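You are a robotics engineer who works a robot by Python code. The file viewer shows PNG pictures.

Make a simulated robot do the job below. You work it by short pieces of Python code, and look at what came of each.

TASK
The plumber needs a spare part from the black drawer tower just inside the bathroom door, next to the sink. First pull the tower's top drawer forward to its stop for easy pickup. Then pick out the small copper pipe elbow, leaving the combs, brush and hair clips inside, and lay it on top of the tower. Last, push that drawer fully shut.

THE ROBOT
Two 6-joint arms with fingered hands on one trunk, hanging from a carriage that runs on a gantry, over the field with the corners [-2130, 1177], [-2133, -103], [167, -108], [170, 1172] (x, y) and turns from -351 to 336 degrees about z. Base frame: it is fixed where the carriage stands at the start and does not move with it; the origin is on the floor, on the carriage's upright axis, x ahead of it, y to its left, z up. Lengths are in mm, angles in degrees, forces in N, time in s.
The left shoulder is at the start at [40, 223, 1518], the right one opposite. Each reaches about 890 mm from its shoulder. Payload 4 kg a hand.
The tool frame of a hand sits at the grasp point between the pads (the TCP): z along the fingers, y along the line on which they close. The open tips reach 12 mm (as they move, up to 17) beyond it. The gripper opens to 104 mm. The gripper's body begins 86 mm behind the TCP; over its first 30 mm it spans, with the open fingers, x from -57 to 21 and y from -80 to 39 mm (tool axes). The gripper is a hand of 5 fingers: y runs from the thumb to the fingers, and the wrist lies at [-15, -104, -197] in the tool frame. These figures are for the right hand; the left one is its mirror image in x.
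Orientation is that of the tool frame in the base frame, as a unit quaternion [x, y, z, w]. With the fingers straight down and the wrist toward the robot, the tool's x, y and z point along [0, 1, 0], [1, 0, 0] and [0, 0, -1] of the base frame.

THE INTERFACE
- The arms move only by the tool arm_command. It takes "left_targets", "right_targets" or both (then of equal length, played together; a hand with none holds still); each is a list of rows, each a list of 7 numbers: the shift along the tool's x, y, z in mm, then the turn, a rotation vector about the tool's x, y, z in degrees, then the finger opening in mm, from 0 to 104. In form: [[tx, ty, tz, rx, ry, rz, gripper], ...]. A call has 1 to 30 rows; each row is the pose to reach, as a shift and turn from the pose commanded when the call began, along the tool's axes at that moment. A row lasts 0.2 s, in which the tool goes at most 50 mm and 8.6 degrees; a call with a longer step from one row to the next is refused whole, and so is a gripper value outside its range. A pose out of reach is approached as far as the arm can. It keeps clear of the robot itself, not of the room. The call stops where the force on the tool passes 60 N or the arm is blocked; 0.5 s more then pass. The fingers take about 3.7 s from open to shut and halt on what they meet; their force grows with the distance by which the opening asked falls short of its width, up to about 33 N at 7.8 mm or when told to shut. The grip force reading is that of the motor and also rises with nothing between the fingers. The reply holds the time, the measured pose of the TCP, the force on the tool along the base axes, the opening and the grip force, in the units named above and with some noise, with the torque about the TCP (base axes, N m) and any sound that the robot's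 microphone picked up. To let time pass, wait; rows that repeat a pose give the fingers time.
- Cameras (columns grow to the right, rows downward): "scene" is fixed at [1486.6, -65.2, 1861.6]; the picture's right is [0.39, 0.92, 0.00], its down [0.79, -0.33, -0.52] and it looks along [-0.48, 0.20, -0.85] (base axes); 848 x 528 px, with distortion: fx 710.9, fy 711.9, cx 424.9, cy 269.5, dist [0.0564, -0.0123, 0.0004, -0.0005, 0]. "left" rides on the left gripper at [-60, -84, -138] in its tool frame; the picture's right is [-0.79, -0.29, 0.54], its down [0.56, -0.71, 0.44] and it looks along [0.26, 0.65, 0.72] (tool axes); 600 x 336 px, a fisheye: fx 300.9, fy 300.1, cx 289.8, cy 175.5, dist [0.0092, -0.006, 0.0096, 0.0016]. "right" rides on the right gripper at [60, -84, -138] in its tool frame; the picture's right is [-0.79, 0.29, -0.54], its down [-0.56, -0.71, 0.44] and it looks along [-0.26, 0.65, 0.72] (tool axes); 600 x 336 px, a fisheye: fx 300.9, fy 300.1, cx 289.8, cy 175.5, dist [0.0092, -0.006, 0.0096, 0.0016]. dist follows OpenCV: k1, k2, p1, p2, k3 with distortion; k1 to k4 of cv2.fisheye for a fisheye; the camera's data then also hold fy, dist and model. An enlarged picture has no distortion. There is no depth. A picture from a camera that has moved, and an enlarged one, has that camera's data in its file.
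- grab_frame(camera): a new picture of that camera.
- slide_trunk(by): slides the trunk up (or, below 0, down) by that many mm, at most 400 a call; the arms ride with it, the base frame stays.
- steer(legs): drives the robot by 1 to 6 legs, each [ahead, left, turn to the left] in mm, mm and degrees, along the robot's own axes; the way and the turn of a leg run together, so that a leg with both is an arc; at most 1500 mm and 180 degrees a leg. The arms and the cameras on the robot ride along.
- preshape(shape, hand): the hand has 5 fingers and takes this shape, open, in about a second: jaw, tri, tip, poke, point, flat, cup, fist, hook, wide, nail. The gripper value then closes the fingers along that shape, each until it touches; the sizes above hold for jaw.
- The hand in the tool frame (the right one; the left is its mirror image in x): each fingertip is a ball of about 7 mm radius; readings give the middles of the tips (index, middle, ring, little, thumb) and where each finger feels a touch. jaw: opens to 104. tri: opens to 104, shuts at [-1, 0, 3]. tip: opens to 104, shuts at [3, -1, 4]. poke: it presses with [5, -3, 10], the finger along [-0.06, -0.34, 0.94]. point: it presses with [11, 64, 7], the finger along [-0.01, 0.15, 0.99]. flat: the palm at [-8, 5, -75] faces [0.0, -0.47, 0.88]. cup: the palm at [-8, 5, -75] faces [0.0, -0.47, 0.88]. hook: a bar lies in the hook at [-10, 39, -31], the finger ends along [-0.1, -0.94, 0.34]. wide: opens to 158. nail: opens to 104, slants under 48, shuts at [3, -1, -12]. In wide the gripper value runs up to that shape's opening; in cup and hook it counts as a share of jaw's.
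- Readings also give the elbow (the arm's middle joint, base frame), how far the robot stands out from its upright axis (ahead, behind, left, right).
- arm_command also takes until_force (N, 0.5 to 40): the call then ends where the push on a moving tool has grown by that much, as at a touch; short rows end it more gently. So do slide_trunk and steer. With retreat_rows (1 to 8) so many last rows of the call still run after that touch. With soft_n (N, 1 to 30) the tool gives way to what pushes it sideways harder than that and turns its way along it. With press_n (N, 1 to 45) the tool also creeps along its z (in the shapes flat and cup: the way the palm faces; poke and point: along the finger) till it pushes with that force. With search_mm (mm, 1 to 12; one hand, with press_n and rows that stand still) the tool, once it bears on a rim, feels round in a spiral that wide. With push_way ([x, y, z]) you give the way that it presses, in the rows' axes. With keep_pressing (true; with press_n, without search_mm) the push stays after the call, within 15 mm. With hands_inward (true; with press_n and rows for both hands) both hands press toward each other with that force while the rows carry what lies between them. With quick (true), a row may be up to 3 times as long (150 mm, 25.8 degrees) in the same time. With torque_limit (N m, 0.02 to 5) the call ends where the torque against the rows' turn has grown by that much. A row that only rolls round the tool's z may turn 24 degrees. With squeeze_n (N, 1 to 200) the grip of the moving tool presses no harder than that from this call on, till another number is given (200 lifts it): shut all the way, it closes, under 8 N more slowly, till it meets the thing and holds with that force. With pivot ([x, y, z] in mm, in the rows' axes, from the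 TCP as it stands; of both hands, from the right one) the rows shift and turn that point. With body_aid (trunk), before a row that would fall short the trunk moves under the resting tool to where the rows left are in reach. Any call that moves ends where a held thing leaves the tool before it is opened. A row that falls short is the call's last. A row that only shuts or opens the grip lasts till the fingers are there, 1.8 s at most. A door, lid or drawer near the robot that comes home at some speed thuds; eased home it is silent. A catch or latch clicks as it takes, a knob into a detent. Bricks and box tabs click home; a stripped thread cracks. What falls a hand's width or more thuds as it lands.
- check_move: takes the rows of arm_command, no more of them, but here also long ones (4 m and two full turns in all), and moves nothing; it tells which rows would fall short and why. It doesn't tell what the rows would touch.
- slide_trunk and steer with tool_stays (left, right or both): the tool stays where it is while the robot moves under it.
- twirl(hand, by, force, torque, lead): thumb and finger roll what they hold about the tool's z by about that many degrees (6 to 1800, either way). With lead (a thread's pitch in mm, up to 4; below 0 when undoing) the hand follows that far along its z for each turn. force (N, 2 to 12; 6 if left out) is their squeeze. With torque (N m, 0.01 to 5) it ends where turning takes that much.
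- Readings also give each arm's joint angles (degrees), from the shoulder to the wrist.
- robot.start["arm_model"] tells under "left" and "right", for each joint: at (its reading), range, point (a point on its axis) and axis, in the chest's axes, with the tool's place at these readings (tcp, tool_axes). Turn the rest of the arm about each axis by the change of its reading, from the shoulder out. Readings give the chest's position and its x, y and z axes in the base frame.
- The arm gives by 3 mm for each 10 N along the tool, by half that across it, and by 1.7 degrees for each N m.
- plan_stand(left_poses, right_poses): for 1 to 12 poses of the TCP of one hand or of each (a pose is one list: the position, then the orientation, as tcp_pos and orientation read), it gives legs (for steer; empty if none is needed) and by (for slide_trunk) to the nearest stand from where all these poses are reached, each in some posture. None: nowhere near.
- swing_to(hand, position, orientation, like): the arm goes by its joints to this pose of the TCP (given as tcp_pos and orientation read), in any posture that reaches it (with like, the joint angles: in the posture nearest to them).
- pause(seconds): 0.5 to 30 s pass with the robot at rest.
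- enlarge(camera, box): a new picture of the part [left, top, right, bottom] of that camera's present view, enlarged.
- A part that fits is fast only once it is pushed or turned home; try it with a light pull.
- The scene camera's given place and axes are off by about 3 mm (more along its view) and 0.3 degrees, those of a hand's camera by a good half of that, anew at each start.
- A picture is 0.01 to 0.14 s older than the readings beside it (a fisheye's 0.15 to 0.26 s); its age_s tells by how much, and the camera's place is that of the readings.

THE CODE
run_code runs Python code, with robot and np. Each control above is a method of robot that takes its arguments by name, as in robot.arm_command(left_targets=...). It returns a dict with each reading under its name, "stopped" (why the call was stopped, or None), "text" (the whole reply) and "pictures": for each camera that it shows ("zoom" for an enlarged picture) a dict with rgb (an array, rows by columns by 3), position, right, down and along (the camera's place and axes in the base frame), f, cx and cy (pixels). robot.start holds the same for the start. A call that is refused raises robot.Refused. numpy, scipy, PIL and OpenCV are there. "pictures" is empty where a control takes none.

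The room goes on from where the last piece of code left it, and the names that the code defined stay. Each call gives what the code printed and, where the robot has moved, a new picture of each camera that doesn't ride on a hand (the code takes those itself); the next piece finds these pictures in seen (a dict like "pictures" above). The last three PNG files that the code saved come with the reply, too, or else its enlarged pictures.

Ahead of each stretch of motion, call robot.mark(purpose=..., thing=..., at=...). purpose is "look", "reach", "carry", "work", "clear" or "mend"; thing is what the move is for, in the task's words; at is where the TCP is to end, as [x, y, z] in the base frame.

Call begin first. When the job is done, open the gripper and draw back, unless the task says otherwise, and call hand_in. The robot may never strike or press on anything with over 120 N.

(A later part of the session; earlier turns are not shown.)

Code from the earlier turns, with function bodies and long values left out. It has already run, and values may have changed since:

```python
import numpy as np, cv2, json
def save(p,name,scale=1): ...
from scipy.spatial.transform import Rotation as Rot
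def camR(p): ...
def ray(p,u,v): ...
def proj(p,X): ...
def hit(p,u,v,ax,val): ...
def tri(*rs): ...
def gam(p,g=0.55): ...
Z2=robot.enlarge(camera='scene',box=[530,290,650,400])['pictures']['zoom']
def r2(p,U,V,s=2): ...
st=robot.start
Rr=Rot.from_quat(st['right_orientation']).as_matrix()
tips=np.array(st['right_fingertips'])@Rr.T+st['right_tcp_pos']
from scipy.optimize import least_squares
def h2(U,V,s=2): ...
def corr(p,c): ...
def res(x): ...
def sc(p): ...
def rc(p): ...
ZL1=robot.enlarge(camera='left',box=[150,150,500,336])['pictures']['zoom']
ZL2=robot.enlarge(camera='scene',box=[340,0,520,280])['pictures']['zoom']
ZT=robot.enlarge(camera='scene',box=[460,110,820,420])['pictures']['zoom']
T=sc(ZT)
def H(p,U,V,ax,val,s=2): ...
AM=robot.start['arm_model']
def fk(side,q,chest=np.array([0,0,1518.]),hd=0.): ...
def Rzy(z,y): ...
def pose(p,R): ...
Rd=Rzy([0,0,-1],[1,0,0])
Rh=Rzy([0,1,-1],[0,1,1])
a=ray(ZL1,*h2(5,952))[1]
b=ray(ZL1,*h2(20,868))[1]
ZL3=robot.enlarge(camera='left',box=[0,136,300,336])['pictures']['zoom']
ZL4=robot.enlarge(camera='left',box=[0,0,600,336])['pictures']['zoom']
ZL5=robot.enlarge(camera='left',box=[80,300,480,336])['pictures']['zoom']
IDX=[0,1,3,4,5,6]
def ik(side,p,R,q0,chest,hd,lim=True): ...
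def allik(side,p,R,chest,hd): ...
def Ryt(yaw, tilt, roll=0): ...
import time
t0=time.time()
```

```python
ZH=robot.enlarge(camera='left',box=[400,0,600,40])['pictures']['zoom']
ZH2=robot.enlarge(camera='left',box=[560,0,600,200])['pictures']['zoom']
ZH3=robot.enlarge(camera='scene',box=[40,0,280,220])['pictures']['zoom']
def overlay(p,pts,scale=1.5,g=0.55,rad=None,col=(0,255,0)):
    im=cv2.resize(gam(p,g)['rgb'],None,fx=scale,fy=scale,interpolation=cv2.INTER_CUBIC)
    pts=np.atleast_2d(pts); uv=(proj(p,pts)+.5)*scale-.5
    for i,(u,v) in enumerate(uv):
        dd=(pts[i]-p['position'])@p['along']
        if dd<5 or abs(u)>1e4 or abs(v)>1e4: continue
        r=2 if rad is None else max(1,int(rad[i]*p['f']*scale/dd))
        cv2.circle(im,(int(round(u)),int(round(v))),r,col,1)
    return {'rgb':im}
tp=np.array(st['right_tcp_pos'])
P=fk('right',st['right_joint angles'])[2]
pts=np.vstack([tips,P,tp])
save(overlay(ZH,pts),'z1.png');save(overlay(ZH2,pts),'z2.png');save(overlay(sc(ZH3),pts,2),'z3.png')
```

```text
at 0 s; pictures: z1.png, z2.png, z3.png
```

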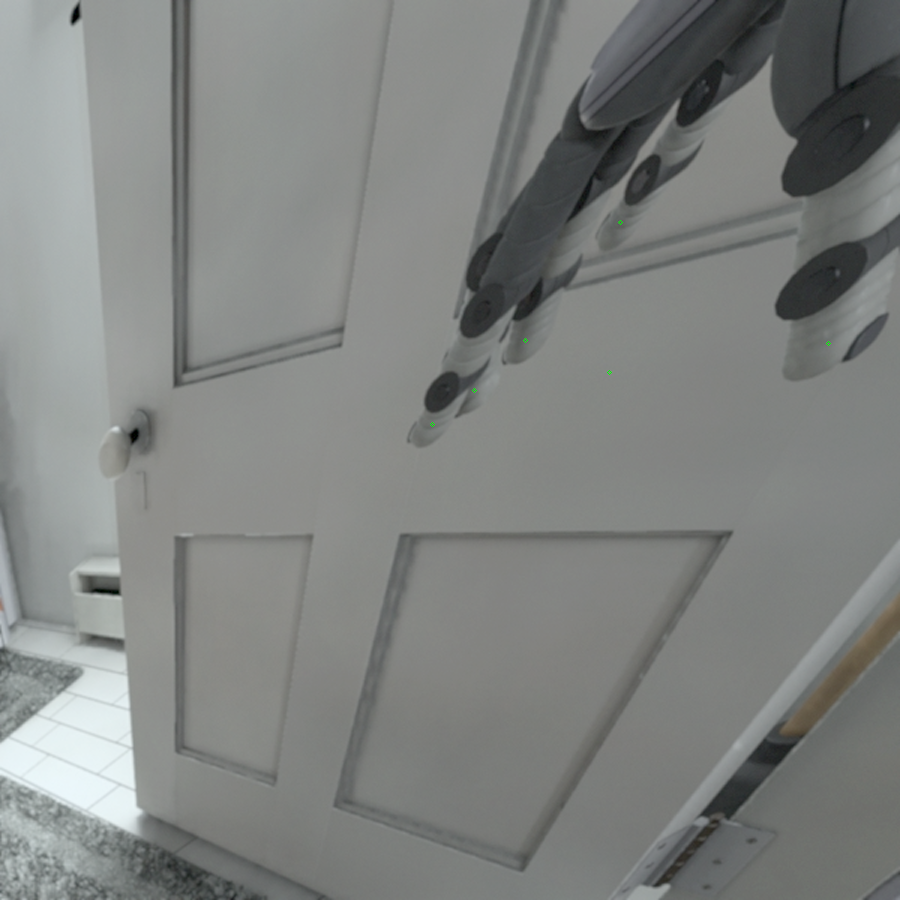

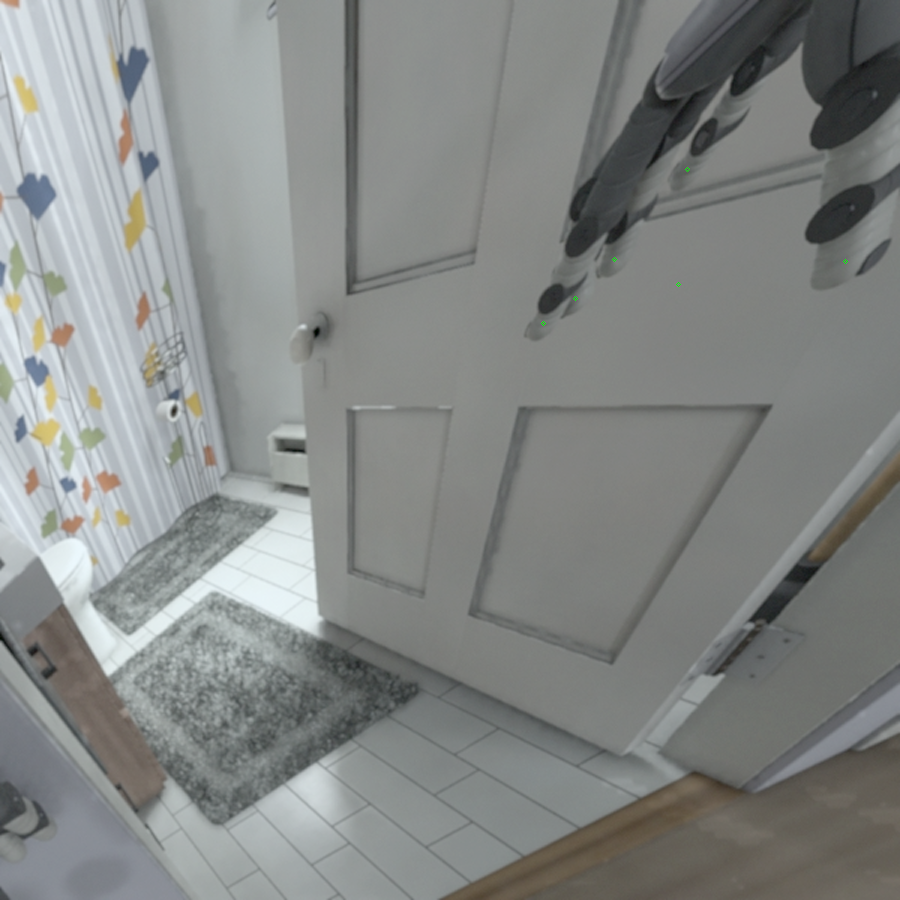

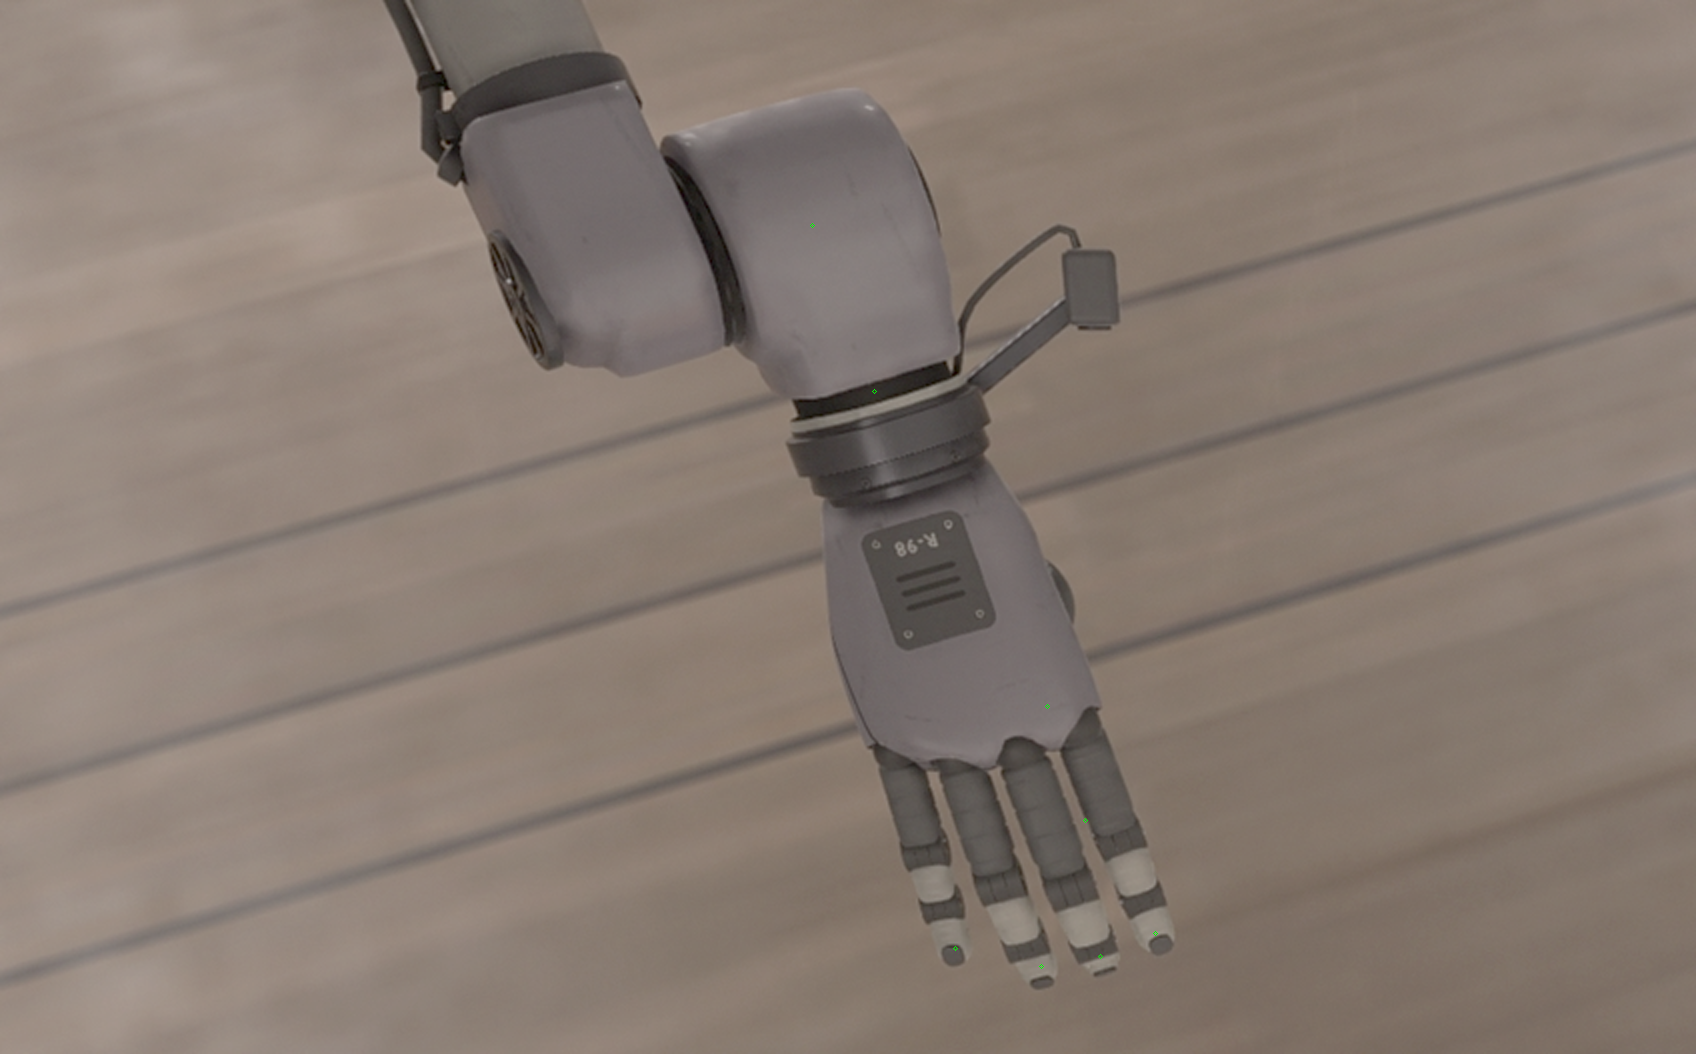

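```python
def tl(X): return (np.array(X)-tp)@Rr
for n,uv,y in [('idx tip',(432,424),-87),('idx DIP',(442,391),-80),('idx PIP',(483,310),-79),('idx MCP',(588,115),-82),('mid PIP',(487,262),-99),('back',(600,50),-90),('back2',(640,0),-95),('th IP',(820,281),-88),('th MCP',(843,140),-84),('lit DIP',(643,180),-145),('lit PIP',(700,95),-140)]:
    print(n,tl(H(ZH,*uv,1,y,1.5)))
def hand_spheres(w=20):
    # tool frame spheres (x,y,z,r) for opening w
    a=w/104.;S=[]
    def seg(p,q,r1,r2,n):
        for s in np.linspace(0,1,n): S.append(np.r_[np.array(p)*(1-s)+np.array(q)*s,r1*(1-s)+r2*s])
    def L(s,o): return np.array(s)*(1-a)+np.array(o)*a
    F=[([11,17,-75],L([9,27,-35],[11,46,-39]),L([6,7,4],[11,58,3])),
       ([-10,19,-75],L([-10,30,-33],[-10,55,-42]),L([-10,7,4],[-10,59,4])),
       ([-29,15,-78],L([-28,28,-37],[-30,48,-42]),L([-26,8,0],[-31,59,0])),
       ([-47,8,-84],L([-46,20,-47],[-51,36,-52]),L([-45,9,-12],[-55,55,-18]))]
    for m,p,t in F: seg(m,p,12,9.5,4);seg(p,t,9.5,7,5)
    seg([5,-45,-105],L([3,-35,-52],[3,-54,-52]),19,14,4);seg(L([3,-35,-52],[3,-54,-52]),L([0,-8,3],[0,-60,2]),13,8,6)
    for x,x2 in ((5,0),(-17,-17),(-41,-35)): seg([x,8,-83],[x2,-38,-115],16,22,4)
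    seg([-15,-55,-132],[-15,-71,-153],35,34,2)
    seg([-15,-85,-172],[-15,-104,-197],38,46,2)
    seg([18,-62,-140],[62,-90,-145],6,6,4);S.append(np.array([62,-90,-145,17]));S.append(np.array([58,-104,-165,6]))
    return np.array(S,float)
m=AM['right'];PT=np.array(m['point']);AX=np.array(m['axis'],float)
def rodr(a,th):
    K=np.array([[0,-a[2],a[1]],[a[2],0,-a[0]],[-a[1],a[0],0]]);return np.eye(3)+np.sin(th)*K+(1-np.cos(th))*K@K
AXn=[a/np.linalg.norm(a) if np.linalg.norm(a)>0 else a for a in AX]
FE=PT[4]+AXn[4]*((PT[5]-PT[4])@AXn[4]); TA=np.array(m['tool_axes']).T; TC=np.array(m['tcp']); AT=np.array(m['at'])
def fkf(q,stand):
    R=rodr([0,0,1],np.radians(stand[3]));t=np.array(stand[:3],float);P=[]
    for i in range(7):
        P.append(R@PT[i]+t)
        if i==5: fe=R@FE+t
        if i!=2:
            Ri=rodr(AXn[i],np.radians(q[i]-AT[i]));t=t+R@(PT[i]-Ri@PT[i]);R=R@Ri
    return R@TC+t,R@TA,np.array(P),fe
def body(q,stand,hs):
    p,R,P,fe=fkf(q,stand)
    s=np.linspace(0,1,7)[:,None]
    A=np.c_[P[1]*(1-s)+P[3]*s,np.full(7,58)]
    B=np.c_[P[4]*(1-s)+fe*s,np.array([48,45,42,40,40,42,46])]
    return p,R,np.vstack([np.c_[hs[:,:3]@R.T+p,hs[:,3]],A,B])
hs=hand_spheres(104)
_,_,B=body(st['right_joint angles'],[0,0,1518,0],hs)
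save(overlay(ZH,B[:len(hs),:3],rad=B[:,3]),'z1.png');save(overlay(sc(ZH3),B[:,:3],2,rad=B[:,3]),'z3.png')
```

```text
idx tip [10.3 57.6  2.9]
idx DIP [ 17.3  51.  -12.4]
idx PIP [ 18.3  41.7 -36.4]
idx MCP [ 15.3  26.7 -77.2]
mid PIP [ -1.7  61.6 -41.6]
back [  7.3  35.4 -87.7]
back2 [  2.3  31.7 -92.6]
th IP [  9.3 -54.1 -18.9]
th MCP [ 13.3 -44.  -50.8]
lit DIP [-47.7  46.9 -31.6]
lit PIP [-42.7  35.2 -50.2]
at 0 s; pictures: z1.png, z3.png
```

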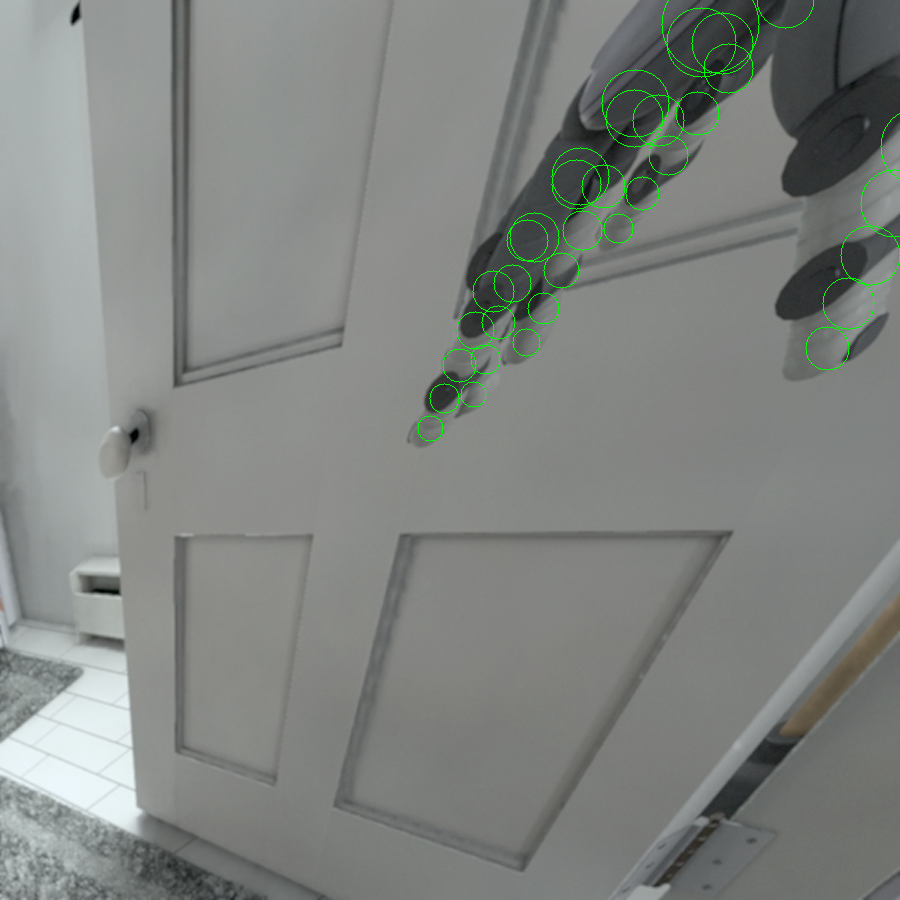

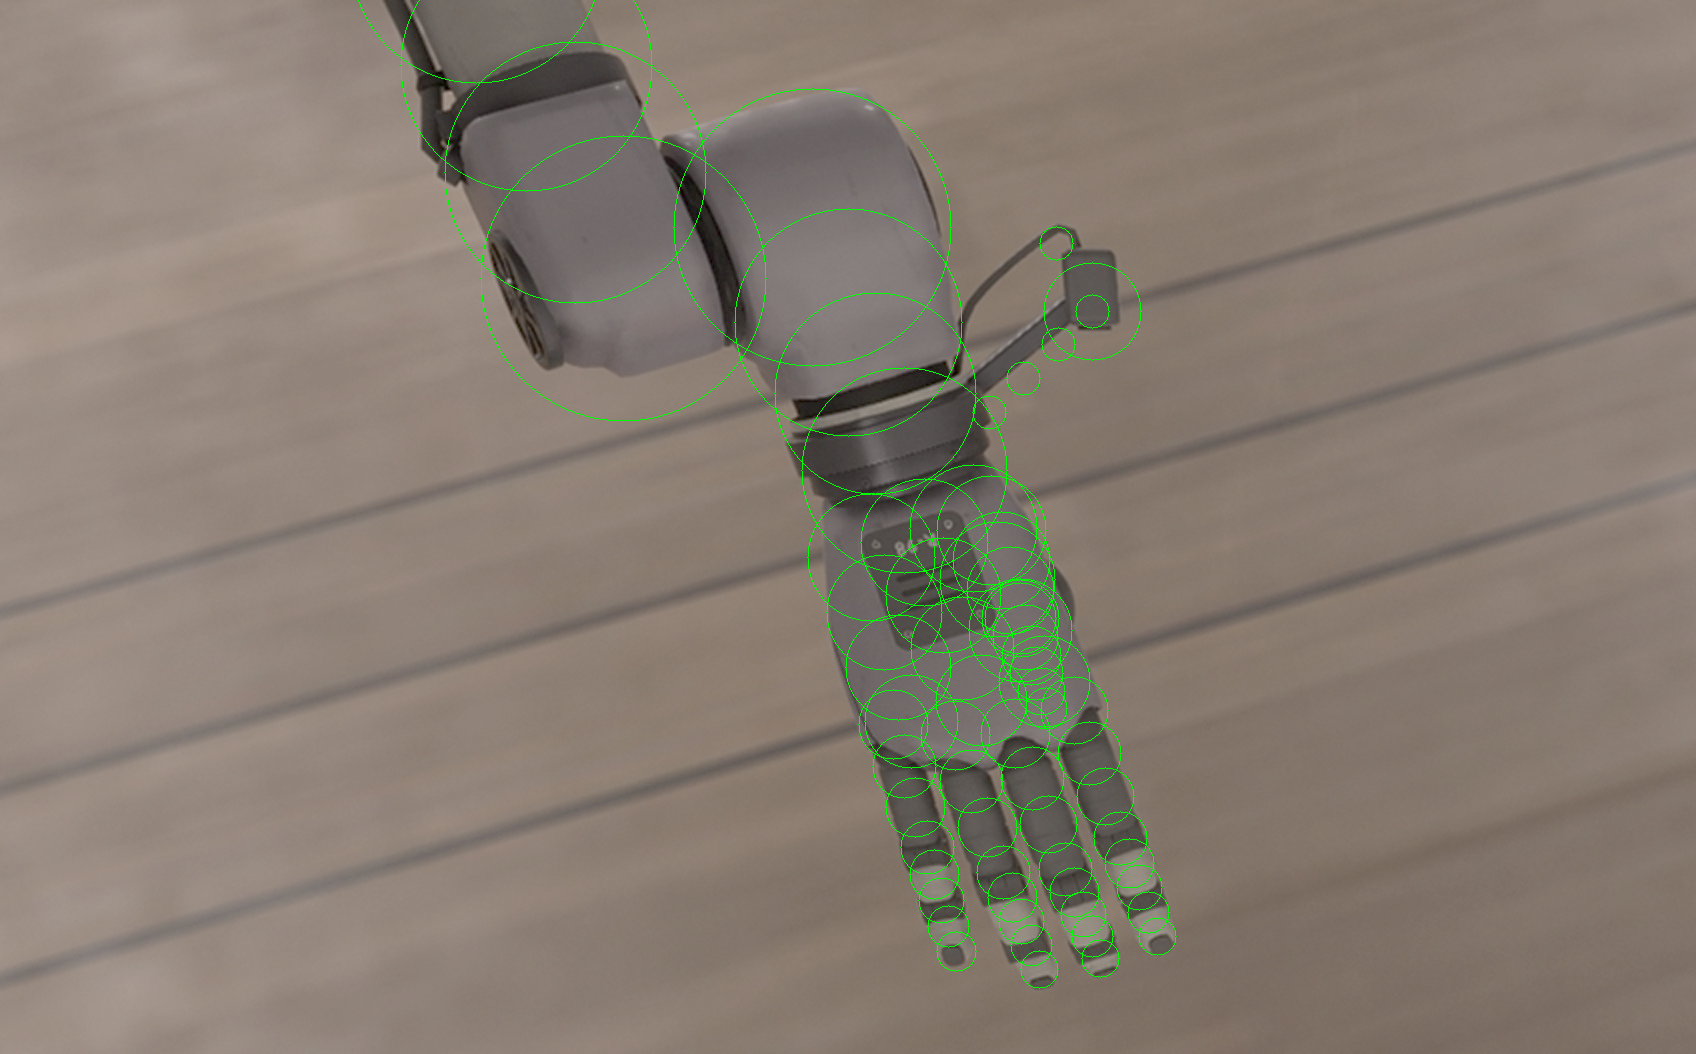

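```python
def hand_spheres(w=20):
    a=w/104.;S=[]
    def seg(p,q,r1,r2,n):
        for s in np.linspace(0,1,n): S.append(np.r_[np.array(p)*(1-s)+np.array(q)*s,r1*(1-s)+r2*s])
    def L(s,o): return np.array(s)*(1-a)+np.array(o)*a
    F=[([11,26,-77],L([9,29,-33],[11,47,-38]),L([6,7,4],[11,58,3])),
       ([-10,28,-76],L([-10,33,-31],[-10,64,-43]),L([-10,7,4],[-10,59,4])),
       ([-29,23,-79],L([-28,30,-35],[-30,52,-42]),L([-26,8,0],[-31,59,0])),
       ([-47,15,-85],L([-46,22,-47],[-51,40,-52]),L([-45,9,-12],[-55,55,-18]))]
    for m_,p,t in F: seg(m_,p,12,9.5,4);seg(p,t,9.5,7,5)
    seg([5,-35,-105],L([3,-27,-50],[3,-43,-52]),19,14,4);seg(L([3,-27,-50],[3,-43,-52]),L([0,-8,3],[0,-60,2]),13,8,6)
    for x,x2 in ((5,0),(-17,-17),(-41,-35)): seg([x,20,-86],[x2,-35,-115],16,23,4)
    seg([-15,-55,-132],[-15,-71,-153],35,34,2)
    seg([-15,-85,-172],[-15,-104,-197],38,46,2)
    seg([18,-66,-146],[62,-92,-148],6,6,4);S.append(np.array([62,-92,-148,18]));S.append(np.array([58,-106,-167,6]))
    return np.array(S,float)
def env(yf):
    return {'front':[808,yf,646,1199,yf+11,833],'nside':[809,yf,646,818,yf+290,824],'fside':[1187,yf,646,1197,yf+290,824],'floor':[809,yf,644,1197,yf+290,652],
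    'bar':[952,yf-24.5,752.5,1053,yf-17,764.5],'lower':[787,350,0,1217,670,640],'h2':[952,335,548,1053,360,565],'top':[787,374,835,1217,670,851],'npost':[786,372,0,804,392,852],'fpost':[1198,372,0,1217,392,912],'rail':[1198,372,850,1217,670,912],
    'sink':[1245,198,0,1900,670,801],'wall':[508,320,0,642,2000,2200],'wall2':[508,-2000,0,642,-515,2200],'bwall':[600,672,0,2000,800,2200],
    'white':[830,393,850,864,455,980],'red':[990,435,850,1028,498,975],'can':[1092,462,850,1136,506,990],'ring':[1146,413,850,1196,463,857],'hamper':[160,310,0,508,680,760],'hook':[380,350,780,508,720,925]}
def clear(B,E):
    bx=np.array(list(E.values()),float);c=(bx[:,:3]+bx[:,3:])/2;h=(bx[:,3:]-bx[:,:3])/2
    d=np.abs(B[:,None,:3]-c[None])-h[None]
    D=np.linalg.norm(np.maximum(d,0),axis=2)+np.minimum(d.max(2),0)-B[:,3:4]
    return {k:(round(float(D[:,i].min()),1),int(D[:,i].argmin())) for i,k in enumerate(E)}
RG=np.array(AM['right']['range'],float)
def ikf(p,R,q0,stand,it=60,lim=True):
    q=np.array(q0,float);p=np.array(p,float)
    for k in range(it):
        Rc=rodr([0,0,1],np.radians(stand[3]));t=np.array(stand[:3],float);Ps=[];As=[]
        for i in IDX:
            Ps.append(Rc@PT[i]+t);As.append(Rc@AXn[i]);Ri=rodr(AXn[i],np.radians(q[i]-AT[i]));t=t+Rc@(PT[i]-Ri@PT[i]);Rc=Rc@Ri
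        pp=Rc@TC+t;RR=Rc@TA
        e=np.r_[p-pp,cv2.Rodrigues(R@RR.T)[0][:,0]*200]
        n=np.linalg.norm(e)
        if n<0.1: break
        As=np.array(As);J=np.vstack([np.cross(As,pp-np.array(Ps)).T,As.T*200])
        dq=np.degrees(np.linalg.solve(J.T@J+np.eye(6)*(1+0.5*n*n),J.T@e))
        q[IDX]+=dq*min(1,20/np.abs(dq).max())
        if lim: q=np.clip(q,RG[:,0],RG[:,1])
    return q,n
print(Ryt(90,45,20)@[-15,-104,-197],Ryt(90,45,-20)@[-15,-104,-197])
t0=time.time()
for hd in (50,60,70,80):
 for cy in (0,80,160):
  for cz in (950,1020,1090):
    sd=[164,cy,cz,hd];o=[]
    for n,p,R,s0 in [('h',[1008,298,760],Ryt(90,45,-20),[17,61,0,68,126,-37,-69]),('pu',[1008,100,760],Ryt(90,45,-20),[0,61,0,50,126,-37,-69]),('pk',[1128,205,665],Ryt(-10,12),[49,48,0,22,1,-32,40]),('pl',[920,425,865],Ryt(50,10),[40,49,0,83,43,-89,3])]:
        q,e=ikf(p,R,s0,sd); o.append(f"{n}:{q[IDX].round().astype(int).tolist()}" if e<1 else f"{n}:X{e:.0f}")
    print(sd,*o)
print(time.time()-t0)
```

```text
[  81.5 -200.8   53.7] [ -53.3 -208.1   61. ]
[164, 0, 950, 50] h:[52, 32, 55, 84, -50, -72] pu:[26, 61, 69, 121, -48, -78] pk:X46 pl:[83, 3, 32, 3, -68, -3]
[164, 0, 1020, 50] h:[53, 31, 41, 93, -49, -88] pu:[27, 56, 60, 124, -51, -89] pk:X59 pl:[74, 3, 37, 3, -65, -3]
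[164, 0, 1090, 50] h:X18 pu:[32, 49, 43, 124, -58, -103] pk:X82 pl:[69, 3, 36, 4, -58, -3]
[164, 80, 950, 50] h:[41, 43, 65, 94, -50, -69] pu:[16, 72, 63, 144, -52, -91] pk:X27 pl:[70, 10, 62, 9, -85, -5]
[164, 80, 1020, 50] h:[40, 41, 56, 102, -49, -83] pu:[19, 64, 54, 140, -56, -98] pk:X50 pl:[61, 10, 65, 10, -80, -4]
[164, 80, 1090, 50] h:[47, 37, 33, 109, -54, -103] pu:[29, 56, 37, 133, -65, -108] pk:X53 pl:[55, 10, 65, 10, -73, -4]
[164, 160, 950, 50] h:[31, 55, 69, 111, -48, -73] pu:[9, 79, 52, 159, -62, -101] pk:[68, 30, 13, -23, -44, 47] pl:[61, 19, 80, 18, -95, -3]
[164, 160, 1020, 50] h:[31, 51, 60, 116, -50, -86] pu:[17, 69, 43, 148, -67, -105] pk:X13 pl:[52, 19, 82, 19, -88, -3]
[164, 160, 1090, 50] h:[36, 46, 43, 119, -56, -101] pu:X23 pk:X56 pl:[45, 19, 82, 20, -80, -3]
[164, 0, 950, 60] h:[35, 50, 68, 97, -41, -65] pu:X53 pk:X91 pl:[72, 16, 56, 7, -81, -1]
[164, 0, 1020, 60] h:[34, 47, 58, 106, -41, -80] pu:X23 pk:X35 pl:[63, 16, 59, 9, -76, 0]
[164, 0, 1090, 60] h:[40, 43, 39, 115, -46, -100] pu:[9, 65, 46, 155, -53, -112] pk:X55 pl:[57, 16, 59, 9, -69, 1]
[164, 80, 950, 60] h:[19, 66, 72, 123, -35, -74] pu:X70 pk:[62, 36, 19, -20, -50, 51] pl:[61, 25, 77, 17, -92, 1]
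[164, 80, 1020, 60] h:[20, 60, 64, 127, -38, -87] pu:X60 pk:X57 pl:[52, 26, 79, 19, -85, 3]
[164, 80, 1090, 60] h:[25, 53, 49, 129, -45, -101] pu:X7 pk:X30 pl:[44, 26, 79, 19, -77, 4]
[164, 160, 950, 60] h:X15 pu:X60 pk:[44, 45, 43, -3, -59, 47] pl:[51, 39, 92, 31, -96, 7]
[164, 160, 1020, 60] h:[6, 71, 61, 156, -42, -103] pu:X49 pk:[45, 41, 29, -8, -46, 51] pl:[40, 40, 94, 33, -87, 10]
[164, 160, 1090, 60] h:[14, 61, 49, 147, -49, -108] pu:X5 pk:X56 pl:[31, 40, 93, 32, -78, 11]
[164, 0, 950, 70] h:[7, 77, 69, 147, -26, -86] pu:X81 pk:X21 pl:[62, 32, 71, 16, -88, 4]
[164, 0, 1020, 70] h:[11, 68, 62, 144, -31, -95] pu:X78 pk:X22 pl:[52, 33, 74, 18, -81, 7]
[164, 0, 1090, 70] h:[18, 59, 48, 142, -39, -105] pu:X63 pk:X52 pl:[44, 33, 73, 19, -73, 9]
[164, 80, 950, 70] h:X67 pu:X41 pk:[38, 52, 44, 1, -61, 54] pl:[49, 46, 89, 32, -92, 12]
[164, 80, 1020, 70] h:X57 pu:X79 pk:[40, 47, 29, -6, -49, 58] pl:[37, 49, 91, 34, -83, 17]
[164, 80, 1090, 70] h:X15 pu:X48 pk:X13 pl:[28, 48, 90, 33, -73, 19]
[164, 160, 950, 70] h:X83 pu:X66 pk:[11, 66, 58, 21, -60, 64] pl:X8
[164, 160, 1020, 70] h:X81 pu:X54 pk:[17, 58, 47, 12, -51, 62] pl:X19
[164, 160, 1090, 70] h:X63 pu:X49 pk:[31, 50, 22, 0, -35, 60] pl:X10
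[164, 0, 950, 80] h:X79 pu:X94 pk:[35, 58, 38, 4, -60, 60] pl:[47, 54, 83, 33, -88, 16]
[164, 0, 1020, 80] h:X76 pu:X82 pk:[48, 52, 12, -11, -42, 62] pl:[33, 57, 86, 36, -77, 23]
[164, 0, 1090, 80] h:X57 pu:X71 pk:X20 pl:[23, 57, 85, 35, -68, 26]
[164, 80, 950, 80] h:X81 pu:X123 pk:X6 pl:X18
[164, 80, 1020, 80] h:X76 pu:X119 pk:X68 pl:X36
[164, 80, 1090, 80] h:X62 pu:X109 pk:X2 pl:X31
[164, 160, 950, 80] h:X106 pu:X183 pk:X95 pl:X64
[164, 160, 1020, 80] h:X91 pu:X169 pk:X91 pl:X77
[164, 160, 1090, 80] h:X69 pu:X155 pk:X59 pl:X80
0.720097541809082
at 0 s; pictures: none, as the robot has not moved
```

```python
def arc(leg,s,start=(0,0,0)):
    th=np.radians(leg[2])*s;a,l=leg[0]*s,leg[1]*s
    V=np.eye(2) if abs(th)<1e-9 else np.array([[np.sin(th),-(1-np.cos(th))],[1-np.cos(th),np.sin(th)]])/th
    h=np.radians(start[2]);d=np.array([[np.cos(h),-np.sin(h)],[np.sin(h),np.cos(h)]])@V@[a,l]
    return np.array([start[0]+d[0],start[1]+d[1],start[2]+np.degrees(th)])
def leg_to(start,goal):
    th=np.radians(goal[2]-start[2]);h=np.radians(start[2])
    d=np.array([[np.cos(h),np.sin(h)],[-np.sin(h),np.cos(h)]])@(np.array(goal[:2])-start[:2])
    V=np.eye(2) if abs(th)<1e-9 else np.array([[np.sin(th),-(1-np.cos(th))],[1-np.cos(th),np.sin(th)]])/th
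    return list(np.linalg.solve(V,d))+[goal[2]-start[2]]
lg=leg_to(np.zeros(3),[160,120,50]);print(lg)
for p0,R0_,q0 in [(tp,Rd,st['right_joint angles']),(np.array([620,-97,950]),Ryt(30,20),[30,0,0,40,120,-30,-120]),(np.array([620,-60,1000]),Ryt(60,40,-10),[30,0,0,40,120,-30,-120])]:
  q=np.array(q0);print('--',p0)
  for s in np.linspace(0,1,21):
    a=arc(lg,s);q,e=ikf(p0,R0_,q,[a[0],a[1],1518,a[2]],200)
    if round(s*20)%2==0: print(a,q[IDX],round(e,1))
  for z in np.linspace(1518,1118,9):
    q,e=ikf(p0,R0_,q,[a[0],a[1],z,a[2]],200);print(z,q[IDX],round(e,1))
```

```text
[np.float64(202.07470393861433), np.float64(42.472949704315155), np.float64(50.0)]
-- [615.4 -97.3 872.7]
[0. 0. 0.] [  45.1   -4.5    6.2  162.6   15.  -162.6] 0.0
[20.   5.1  5. ] [  51.5   -0.9    2.   153.8    9.8 -150. ] 101.9
[39.5 12.  10. ] [  50.5    3.3    2.   159.6    8.8 -152.8] 131.0
[58.3 20.5 15. ] [  48.6    7.5    2.   164.     7.7 -154.3] 151.7
[76.3 30.6 20. ] [  45.9   11.4    2.   164.     4.9 -150.9] 172.2
[93.3 42.3 25. ] [  36.2   18.7    2.   150.   -26.5 -129.4] 195.4
[109.3  55.4  30. ] [  28.3   23.9    2.   151.9  -40.3 -124.1] 194.3
[124.   69.8  35. ] [  20.    27.1    2.   158.4  -49.  -122.3] 189.9
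[137.5  85.5  40. ] [  12.2   29.4    2.   164.   -55.  -119.6] 184.6
[149.5 102.2  45. ] [   5.8   31.7    2.   164.   -58.8 -113.9] 181.2
[160. 120.  50.] [  -0.5   33.2    2.   164.   -61.4 -108.8] 177.0
1518.0 [  -0.5   33.2    2.   164.   -61.4 -108.8] 177.0
1468.0 [  -2.8   36.5    2.   164.   -70.3 -103.3] 197.1
1418.0 [ -4.9  40.1   2.  164.  -78.2 -97.7] 217.4
1368.0 [ -3.5  45.9   2.  155.7 -84.9 -88.2] 240.5
1318.0 [  2.1  53.1   2.  140.9 -90.4 -76.8] 263.1
1268.0 [ 13.8  60.9   2.  119.2 -94.9 -64.7] 284.2
1218.0 [ 32.3  68.    2.   91.4 -99.  -52.7] 303.0
1168.0 [  53.5   73.8    2.    64.7 -104.2  -43.6] 316.6
1118.0 [  78.5   78.9    2.    38.2 -110.2  -38. ] 323.7
-- [620 -97 950]
[0. 0. 0.] [ 19.9  -8.8  62.4  31.3 -35.1 -48.9] 0.1
[20.   5.1  5. ] [ 12.   -4.6  73.6  30.3 -36.2 -42.8] 0.0
[39.5 12.  10. ] [  4.5   0.2  82.5  30.  -35.3 -36.3] 0.0
[58.3 20.5 15. ] [ -3.2   5.5  89.6  29.3 -32.6 -28.7] 0.0
[76.3 30.6 20. ] [-11.2  11.   95.   27.2 -27.9 -19.5] 0.0
[93.3 42.3 25. ] [-19.8  16.4  98.4  21.7 -21.4  -7. ] 0.0
[109.3  55.4  30. ] [-28.6  21.2  98.6   7.1 -12.8  14.2] 0.0
[124.   69.8  35. ] [-36.9  29.4  91.6 -41.7  -3.6  73.9] 14.6
[137.5  85.5  40. ] [ -47.5   44.5   88.1 -110.6  -16.9  161.9] 0.0
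[149.5 102.2  45. ] [ -56.    45.9   87.4 -108.8  -26.   166. ] 0.0
[160. 120.  50.] [ -63.    45.2   85.6 -109.1  -33.8  171. ] 0.0
1518.0 [ -63.    45.2   85.6 -109.1  -33.8  171. ] 0.0
1468.0 [-66.   54.4  96.1 -94.  -42.5 163.4] 86.2
1418.0 [-66.   59.4 105.1 -84.6 -55.3 156.7] 163.4
1368.0 [-66.   59.  114.8 -78.1 -65.3 146.7] 193.5
1318.0 [-66.   56.3 127.7 -70.3 -73.5 131.2] 200.8
1268.0 [-66.   51.1 142.8 -61.9 -79.7 110.2] 185.8
1218.0 [-66.   53.3 144.  -60.6 -87.5 105.2] 175.9
1168.0 [-66.   55.2 144.  -59.3 -95.   99.1] 178.4
1118.0 [ -66.    55.9  144.   -58.5 -101.5   91. ] 196.7
-- [ 620  -60 1000]
[0. 0. 0.] [ 23.6  -0.5  59.   79.5 -51.  -97.4] 0.0
[20.   5.1  5. ] [ 14.5   4.6  71.8  81.  -48.5 -91.5] 0.0
[39.5 12.  10. ] [  6.2  10.7  81.5  84.9 -44.2 -87.9] 0.0
[58.3 20.5 15. ] [ -2.1  17.6  88.9  91.2 -37.9 -86.7] 0.0
[76.3 30.6 20. ] [-10.7  25.6  94.4 102.  -30.  -89.6] 0.1
[93.3 42.3 25. ] [ -19.5   35.3   96.8  125.3  -22.2 -104.3] 0.0
[109.3  55.4  30. ] [ -27.9   44.3   92.7  164.   -22.9 -136.7] 6.5
[124.   69.8  35. ] [ -34.7   50.1   88.2  164.   -28.8 -148.7] 86.8
[137.5  85.5  40. ] [ -39.9   52.6   80.9  164.   -38.7 -150.8] 130.5
[149.5 102.2  45. ] [ -43.7   51.9   70.1  164.   -53.3 -150.8] 165.8
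[160. 120.  50.] [ -45.2   48.4   56.2  164.   -70.1 -149.3] 190.9
1518.0 [ -45.2   48.4   56.2  164.   -70.1 -149.3] 190.9
1468.0 [ -46.4   52.7   54.6  164.   -77.4 -143.7] 216.5
1418.0 [ -44.7   55.7   49.1  164.   -87.7 -136.7] 238.1
1368.0 [  -1.7   48.5    2.   164.  -115.  -133.6] 195.8
1318.0 [  -1.3   53.8    2.   164.  -115.  -126.4] 223.9
1268.0 [  -0.2   60.     2.   164.  -115.  -118.4] 251.5
1218.0 [   1.7   67.1    2.   164.  -115.  -109.6] 276.5
1168.0 [   4.3   75.3    2.   164.  -115.  -100.2] 297.3
1118.0 [   7.2   84.3    2.   164.  -115.   -90.5] 312.4
at 0 s; pictures: none, as the robot has not moved
```

```python
def sim(pA,RA,mid,fin,cz,verbose=True):
    q,e=ikf(pA,RA,[20,45,0,50,120,-45,-100],[fin[0],fin[1],1518,fin[2]],200);qs=[];qf=q.copy()
    for s in np.linspace(1,0,11):
        a=arc(leg_to(np.array(mid),fin),s,mid);q,e=ikf(pA,RA,q,[a[0],a[1],1518,a[2]],200);qs.insert(0,(np.r_[a,1518],q,e))
    q=qf
    for z in np.linspace(1478,1118,10):
        q,e=ikf(pA,RA,q,[fin[0],fin[1],z,fin[2]],200);qs.append((np.r_[fin,z],q,e))
    if verbose:
        for a,q,e in qs[::2]: print(a,q[IDX],round(e,1))
    return qs
for pA,RA in [([860,130,990],Ryt(50,35,-15)),([850,140,980],Ryt(45,20,-15)),([860,150,990],Ryt(60,30,-20))]:
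    print(pA);qs=sim(pA,RA,[158,70,15],[162,120,50],1000)
fin=[162,120,1000,50]
for n,p,R in [('A',[860,130,872],Ryt(50,35,-15)),('pre',[1000,230,810],Ryt(87,52,-18)),('h',[1008,296,757],Ryt(87,52,-18)),('pu',[1008,150,757],Ryt(87,52,-18)),('pu',[1008,70,757],Ryt(87,52,-18)),('shut',[1008,345,757],Ryt(87,52,-18))]:
    q,e=ikf(p,R,[20,55,0,60,120,-45,-80],fin,200);print(n,q[IDX],round(e,1))
# left tuck candidates
for pl,tilt in [([330,359,1060],15),([300,380,1050],15),([300,400,1080],20)]:
    q,e=ik('left',np.array(pl,float),Ryt(0,tilt),st['left_joint angles'],np.array([0,0,1518.]),0);print(pl,q,e)
    p,R,P=fk('left',q,np.array(fin[:3]),50);print(p,P[3:],p+R@[-60,-84,-138])
```

```text
[860, 130, 990]
[ 158.   70.   15. 1518.] [ 26.2  -4.4  54.8  62.4 -21.  -83.6] 0.0
[ 161.2   79.7   22.  1518. ] [ 18.3   1.8  65.9  56.1 -19.3 -70.3] 0.0
[ 163.3   89.6   29.  1518. ] [ 10.8   8.8  73.8  51.2 -15.7 -57.4] 0.0
[ 164.1   99.8   36.  1518. ] [  2.8  15.8  78.8  42.8  -9.8 -40.6] 0.0
[ 163.7  110.    43.  1518. ] [  -5.8   36.3   76.6  164.    -2.2 -144.8] 10.1
[ 162.  120.   50. 1518.] [-17.3  42.6  88.2 124.7  10.8 -91.1] 0.0
[ 162.  120.   50. 1438.] [-25.1  58.6 102.1 143.7  22.3 -94.7] 0.0
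[ 162.  120.   50. 1358.] [-38.1  84.8 114.7 145.7  40.8 -72.8] 0.1
[ 162.  120.   50. 1278.] [-35.4  94.9 122.5 155.4  52.3 -73.1] 43.8
[ 162.  120.   50. 1198.] [-27.2 107.1 127.  164.   63.5 -77.8] 87.4
[ 162.  120.   50. 1118.] [-15.4 109.6 131.9 164.   69.2 -82.8] 140.2
[850, 140, 980]
[ 158.   70.   15. 1518.] [  30.5   -5.    41.4  164.     9.  -172. ] 84.3
[ 161.2   79.7   22.  1518. ] [  20.4    3.2   56.8  164.    12.8 -172. ] 68.0
[ 163.3   89.6   29.  1518. ] [  12.5   12.7   67.1  164.    15.5 -172. ] 63.6
[ 164.1   99.8   36.  1518. ] [   4.9   22.5   75.9  164.    18.9 -172. ] 76.5
[ 163.7  110.    43.  1518. ] [  -3.5   33.1   82.2  164.    20.4 -163.4] 83.4
[ 162.  120.   50. 1518.] [ -13.4   44.7   86.3  164.    20.7 -142.9] 61.3
[ 162.  120.   50. 1438.] [ -19.5   58.9  101.7  164.    31.4 -129.7] 74.1
[ 162.  120.   50. 1358.] [ -29.    84.4  113.6  164.    38.7 -102.2] 73.4
[ 162.  120.   50. 1278.] [-35.2 109.6 120.8 164.   49.8 -78. ] 89.2
[ 162.  120.   50. 1198.] [-25.7 111.2 127.2 164.   59.2 -82.5] 138.9
[ 162.  120.   50. 1118.] [-15.9 112.4 132.6 164.   66.9 -85.2] 178.3
[860, 150, 990]
[ 158.   70.   15. 1518.] [ 30.   -5.6  50.6  57.  -26.1 -86.7] 0.0
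[ 161.2   79.7   22.  1518. ] [ 21.6   0.8  63.3  52.4 -25.8 -74.9] 0.0
[ 163.3   89.6   29.  1518. ] [ 13.8   8.1  72.4  50.3 -23.2 -64.3] 0.1
[ 164.1   99.8   36.  1518. ] [  5.6  16.   78.9  47.7 -18.2 -52.4] 0.0
[ 163.7  110.    43.  1518. ] [ -3.4  23.6  82.6  39.8 -10.6 -35.1] 0.0
[ 162.  120.   50. 1518.] [ -13.3   45.6   80.2  164.    -0.3 -138.8] 15.4
[ 162.  120.   50. 1438.] [ -20.7   59.7   97.4  164.    13.4 -121.6] 4.5
[ 162.  120.   50. 1358.] [-31.7  82.9 111.9 155.3  29.4 -90.1] 0.0
[ 162.  120.   50. 1278.] [-38.7 109.2 119.8 159.8  45.7 -69.9] 39.9
[ 162.  120.   50. 1198.] [-23.7 107.  123.3 164.   49.9 -88.8] 97.9
[ 162.  120.   50. 1118.] [-14.  110.9 127.7 164.   55.6 -90.8] 145.8
A [ -4.8  69.9 130.6   5.3 -71.8  52.4] 77.2
pre [ 23.3  61.   68.7 132.7 -42.9 -83.7] 0.0
h [ 34.1  47.1  57.9 119.  -46.7 -87.4] 0.1
pu [  19.6   63.8   52.8  147.5  -55.5 -100.1] 0.0
pu [  16.7   68.8   41.8  155.5  -67.  -105.3] 0.0
shut [ 40.1  40.9  54.6 110.6 -46.4 -86.2] 0.0
[330, 359, 1060] [-41.5  31.2   0.  125.   -3.4 -32.1  34. ] 7.44924386741258e-13
[ 99.1 603.6 542. ] [[-230.3  276.3  759.4]
 [-158.8  336.   714.7]
 [ -10.2  496.8  705.5]
 [  17.7  530.   671.7]] [ 70.  475.5 653.6]
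[300, 380, 1050] [-49.9  40.1   0.  119.8 -20.7 -21.9  58.8] 1.287728365302187e-13
[ 63.7 594.1 532. ] [[-269.6  297.   807.1]
 [-208.1  347.7  741.3]
 [ -45.5  487.3  695.5]
 [ -17.7  520.5  661.7]] [ 34.6 466.  643.6]
[300, 400, 1080] [-65.5  73.4   0.  113.8 -68.8 -33.6 135.5] 3.0595405690933877e-13
[ 48.4 606.9 562. ] [[-285.2  447.   931.6]
 [-246.8  474.5  839.7]
 [ -69.6  489.7  711.7]
 [ -40.   525.   681.7]] [ 13.3 471.7 662.9]
at 0 s; pictures: none, as the robot has not moved
```

```python
def ride(p,R,a,b):
    # a,b=(x,y,z,hd)
    Rz=Rot.from_euler('z',b[3]-a[3],degrees=True).as_matrix()
    return Rz@(np.array(p)-a[:3])+b[:3],Rz@R
mid=[150,60,15]
p1,R1=ride(tp,Rd,np.array([0,0,1518,0]),np.array([150,60,1518,15]))
q=np.array([40,-4,0,16,165,20,-165.])
for s in np.linspace(0,1,11):
    a=arc(leg_to(np.array(mid),[162,120,50]),s,mid);q,e=ikf(p1,R1,q,[a[0],a[1],1518,a[2]],300,lim=False);print(a,q[IDX],round(e,1))
print()
for pA,RA in [([860,170,1060],Ryt(70,45,-10)),([820,170,1020],Ryt(75,40,-5)),([800,170,1000],Ryt(75,30,0))]:
    q=np.array([40,0,0,40,80,-50,-100.]);print(pA)
    for s in np.linspace(0,1,6):
        a=arc(leg_to(np.array(mid),[162,120,50]),s,mid);q,e=ikf(pA,RA,q,[a[0],a[1],1518,a[2]],300,lim=False);print(a,q[IDX],round(e,1))
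    RB=Ryt(85,52,-15);pB=np.array([950,190,pA[2]+40])
    for s in np.linspace(0,1,5)[1:]:
        R_=RA@Rot.from_rotvec(Rot.from_matrix(RA.T@RB).as_rotvec()*s).as_matrix()
        q,e=ikf(pA+(pB-pA)*s,R_,q,[162,120,1518,50],300,lim=False);print(' ext',q[IDX],round(e,1))
    for z in np.linspace(1518,1250,6)[1:]:
        q,e=ikf(pB,RB,q,[162,120,z,50],300,lim=False);print(' sl',z,q[IDX],round(e,1))
print(robot.check_move(right_targets=[[0,10,-30,0,0,0,104]])['text'])
```

```text
[150.  60.  15.] [  38.5   -4.4   19.1  167.7   21.  -168.4] 0.0
[152.8  65.5  18.5] [  29.3   -1.2   35.8  173.    28.4 -171.2] 0.0
[155.3  71.2  22. ] [  24.2    2.1   44.5  175.9   32.  -170.5] 0.0
[157.4  77.1  25.5] [  19.8    5.6   51.   178.4   34.5 -168.6] 0.0
[159.2  83.   29. ] [  15.9    9.3   56.3  180.6   36.3 -166. ] 0.0
[160.6  89.1  32.5] [  12.1   13.1   60.8  182.6   37.6 -162.7] 0.0
[161.6  95.2  36. ] [   8.3   17.    64.5  184.5   38.4 -158.9] 0.0
[162.3 101.4  39.5] [   4.4   21.    67.8  186.2   38.9 -154.5] 0.0
[162.6 107.6  43. ] [   0.3   25.1   70.5  187.7   38.9 -149.5] 0.0
[162.5 113.8  46.5] [  -3.9   29.2   72.9  188.9   38.5 -143.9] 0.0
[162. 120.  50.] [  -8.4   33.2   74.9  189.8   37.8 -137.8] 0.0

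[860, 170, 1060]
[150.  60.  15.] [  43.3    1.9   33.    93.6  -48.1 -108.8] 0.0
[155.3  71.2  22. ] [ 29.4   9.3  56.5  91.3 -45.  -94.9] 0.0
[159.2  83.   29. ] [ 19.7  18.5  68.2  96.9 -40.1 -89.7] 0.0
[161.6  95.2  36. ] [ 10.   29.2  75.5 109.  -33.2 -90.4] 0.0
[162.6 107.6  43. ] [  -0.4   41.4   77.9  134.1  -26.8 -103.2] 0.0
[162. 120.  50.] [ -11.8   52.4   73.6  171.7  -28.6 -129. ] 0.0
 ext [  -6.    51.6   67.7  164.3  -35.  -123.5] 0.1
 ext [   1.2   50.3   60.1  157.8  -42.7 -119.9] 0.0
 ext [  10.2   48.7   49.7  151.4  -52.  -118.2] 0.0
 ext [  24.1   46.4   32.1  143.1  -64.8 -119.5] 0.1
 sl 1464.4 [  12.7   53.2   53.3  150.1  -52.8 -111.7] 0.1
 sl 1410.8 [   7.1   60.3   64.4  155.7  -45.5 -107.3] 0.0
 sl 1357.2 [   3.3   68.1   71.6  162.4  -40.2 -104.8] 0.0
 sl 1303.6 [   0.2   76.4   76.   170.8  -36.8 -104.2] 0.0
 sl 1250.0 [  -3.    85.6   77.9  181.7  -35.3 -105.8] 0.0
[820, 170, 1020]
[150.  60.  15.] [  38.9    1.4   38.5   84.1  -54.6 -100.5] 4.2
[155.3  71.2  22. ] [ 30.3   9.1  51.   88.1 -53.8 -94.9] 0.0
[159.2  83.   29. ] [ 20.   17.9  63.9  94.2 -49.7 -89.5] 0.0
[161.6  95.2  36. ] [ 10.1  27.9  71.8 105.2 -43.3 -89. ] 0.0
[162.6 107.6  43. ] [ -0.3  38.9  75.5 123.8 -36.3 -96. ] 0.1
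[162. 120.  50.] [ -11.5   49.5   73.6  152.8  -33.8 -113.9] 0.0
 ext [  -4.3   48.1   64.6  151.6  -41.2 -115.6] 0.0
 ext [   4.6   46.5   53.2  149.3  -49.8 -117.6] 0.0
 ext [  17.8   44.3   35.4  144.7  -61.4 -121.4] 0.1
 ext [  38.7   42.1    6.   135.7  -76.3 -129.4] 15.7
 sl 1464.4 [  50.2   45.2   -5.   127.9  -80.4 -130.8] 0.0
 sl 1410.8 [  67.2   48.5  -21.7  115.7  -83.2 -134.9] 0.0
 sl 1357.2 [  81.6   52.1  -32.   104.4  -81.8 -136.5] 0.0
 sl 1303.6 [  95.8   55.6  -39.4   93.   -78.  -136.1] 0.0
 sl 1250.0 [ 110.    58.8  -45.    81.3  -72.4 -133.6] 0.0
[800, 170, 1000]
[150.  60.  15.] [ 47.4  -0.5  23.1  74.6 -55.2 -98.4] 0.1
[155.3  71.2  22. ] [ 30.    6.5  54.   72.  -57.3 -81.9] 0.1
[159.2  83.   29. ] [ 20.1  15.3  66.8  77.6 -54.3 -75.6] 0.0
[161.6  95.2  36. ] [ 10.3  25.3  75.3  86.3 -48.1 -72.3] 0.0
[162.6 107.6  43. ] [ -0.6  36.4  80.8  99.9 -39.  -73.5] 0.0
[162. 120.  50.] [-12.6  48.6  82.  125.  -29.7 -85.9] 0.0
 ext [  -5.2   47.6   70.   136.1  -37.6 -100.3] 0.0
 ext [   4.5   45.6   55.2  141.   -47.9 -110.7] 0.0
 ext [  21.7   42.7   29.   139.7  -64.  -121.7] 0.0
 ext [  23.8   42.4   27.9  143.2  -64.7 -124.4] 30.8
 sl 1464.4 [  27.5   45.5   26.4  141.3  -67.7 -121.4] 0.0
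 sl 1410.8 [  13.6   52.4   51.5  149.4  -53.9 -112.4] 0.0
 sl 1357.2 [   7.6   59.4   63.3  155.   -46.3 -107.7] 0.0
 sl 1303.6 [   3.7   67.1   70.9  161.5  -40.8 -105. ] 0.0
 sl 1250.0 [   0.6   75.4   75.6  169.7  -37.1 -104.2] 0.0
right hand would fall short: row 1 (row 1: joint 3 at its end (1 is at the shoulder); short by 22.0 mm and 0.0 degrees; another posture of the arm reaches the last pose; with body_aid the robot looks for a place from which the rows are in reach)
right fingertips at the last pose, as now bent (base frame): [[683.0, -87.0, 899.0], [684.0, -108.0, 898.0], [684.0, -129.0, 902.0], [680.0, -153.0, 920.0], [566.0, -98.0, 900.0]]
at 0 s; pictures: scene
```

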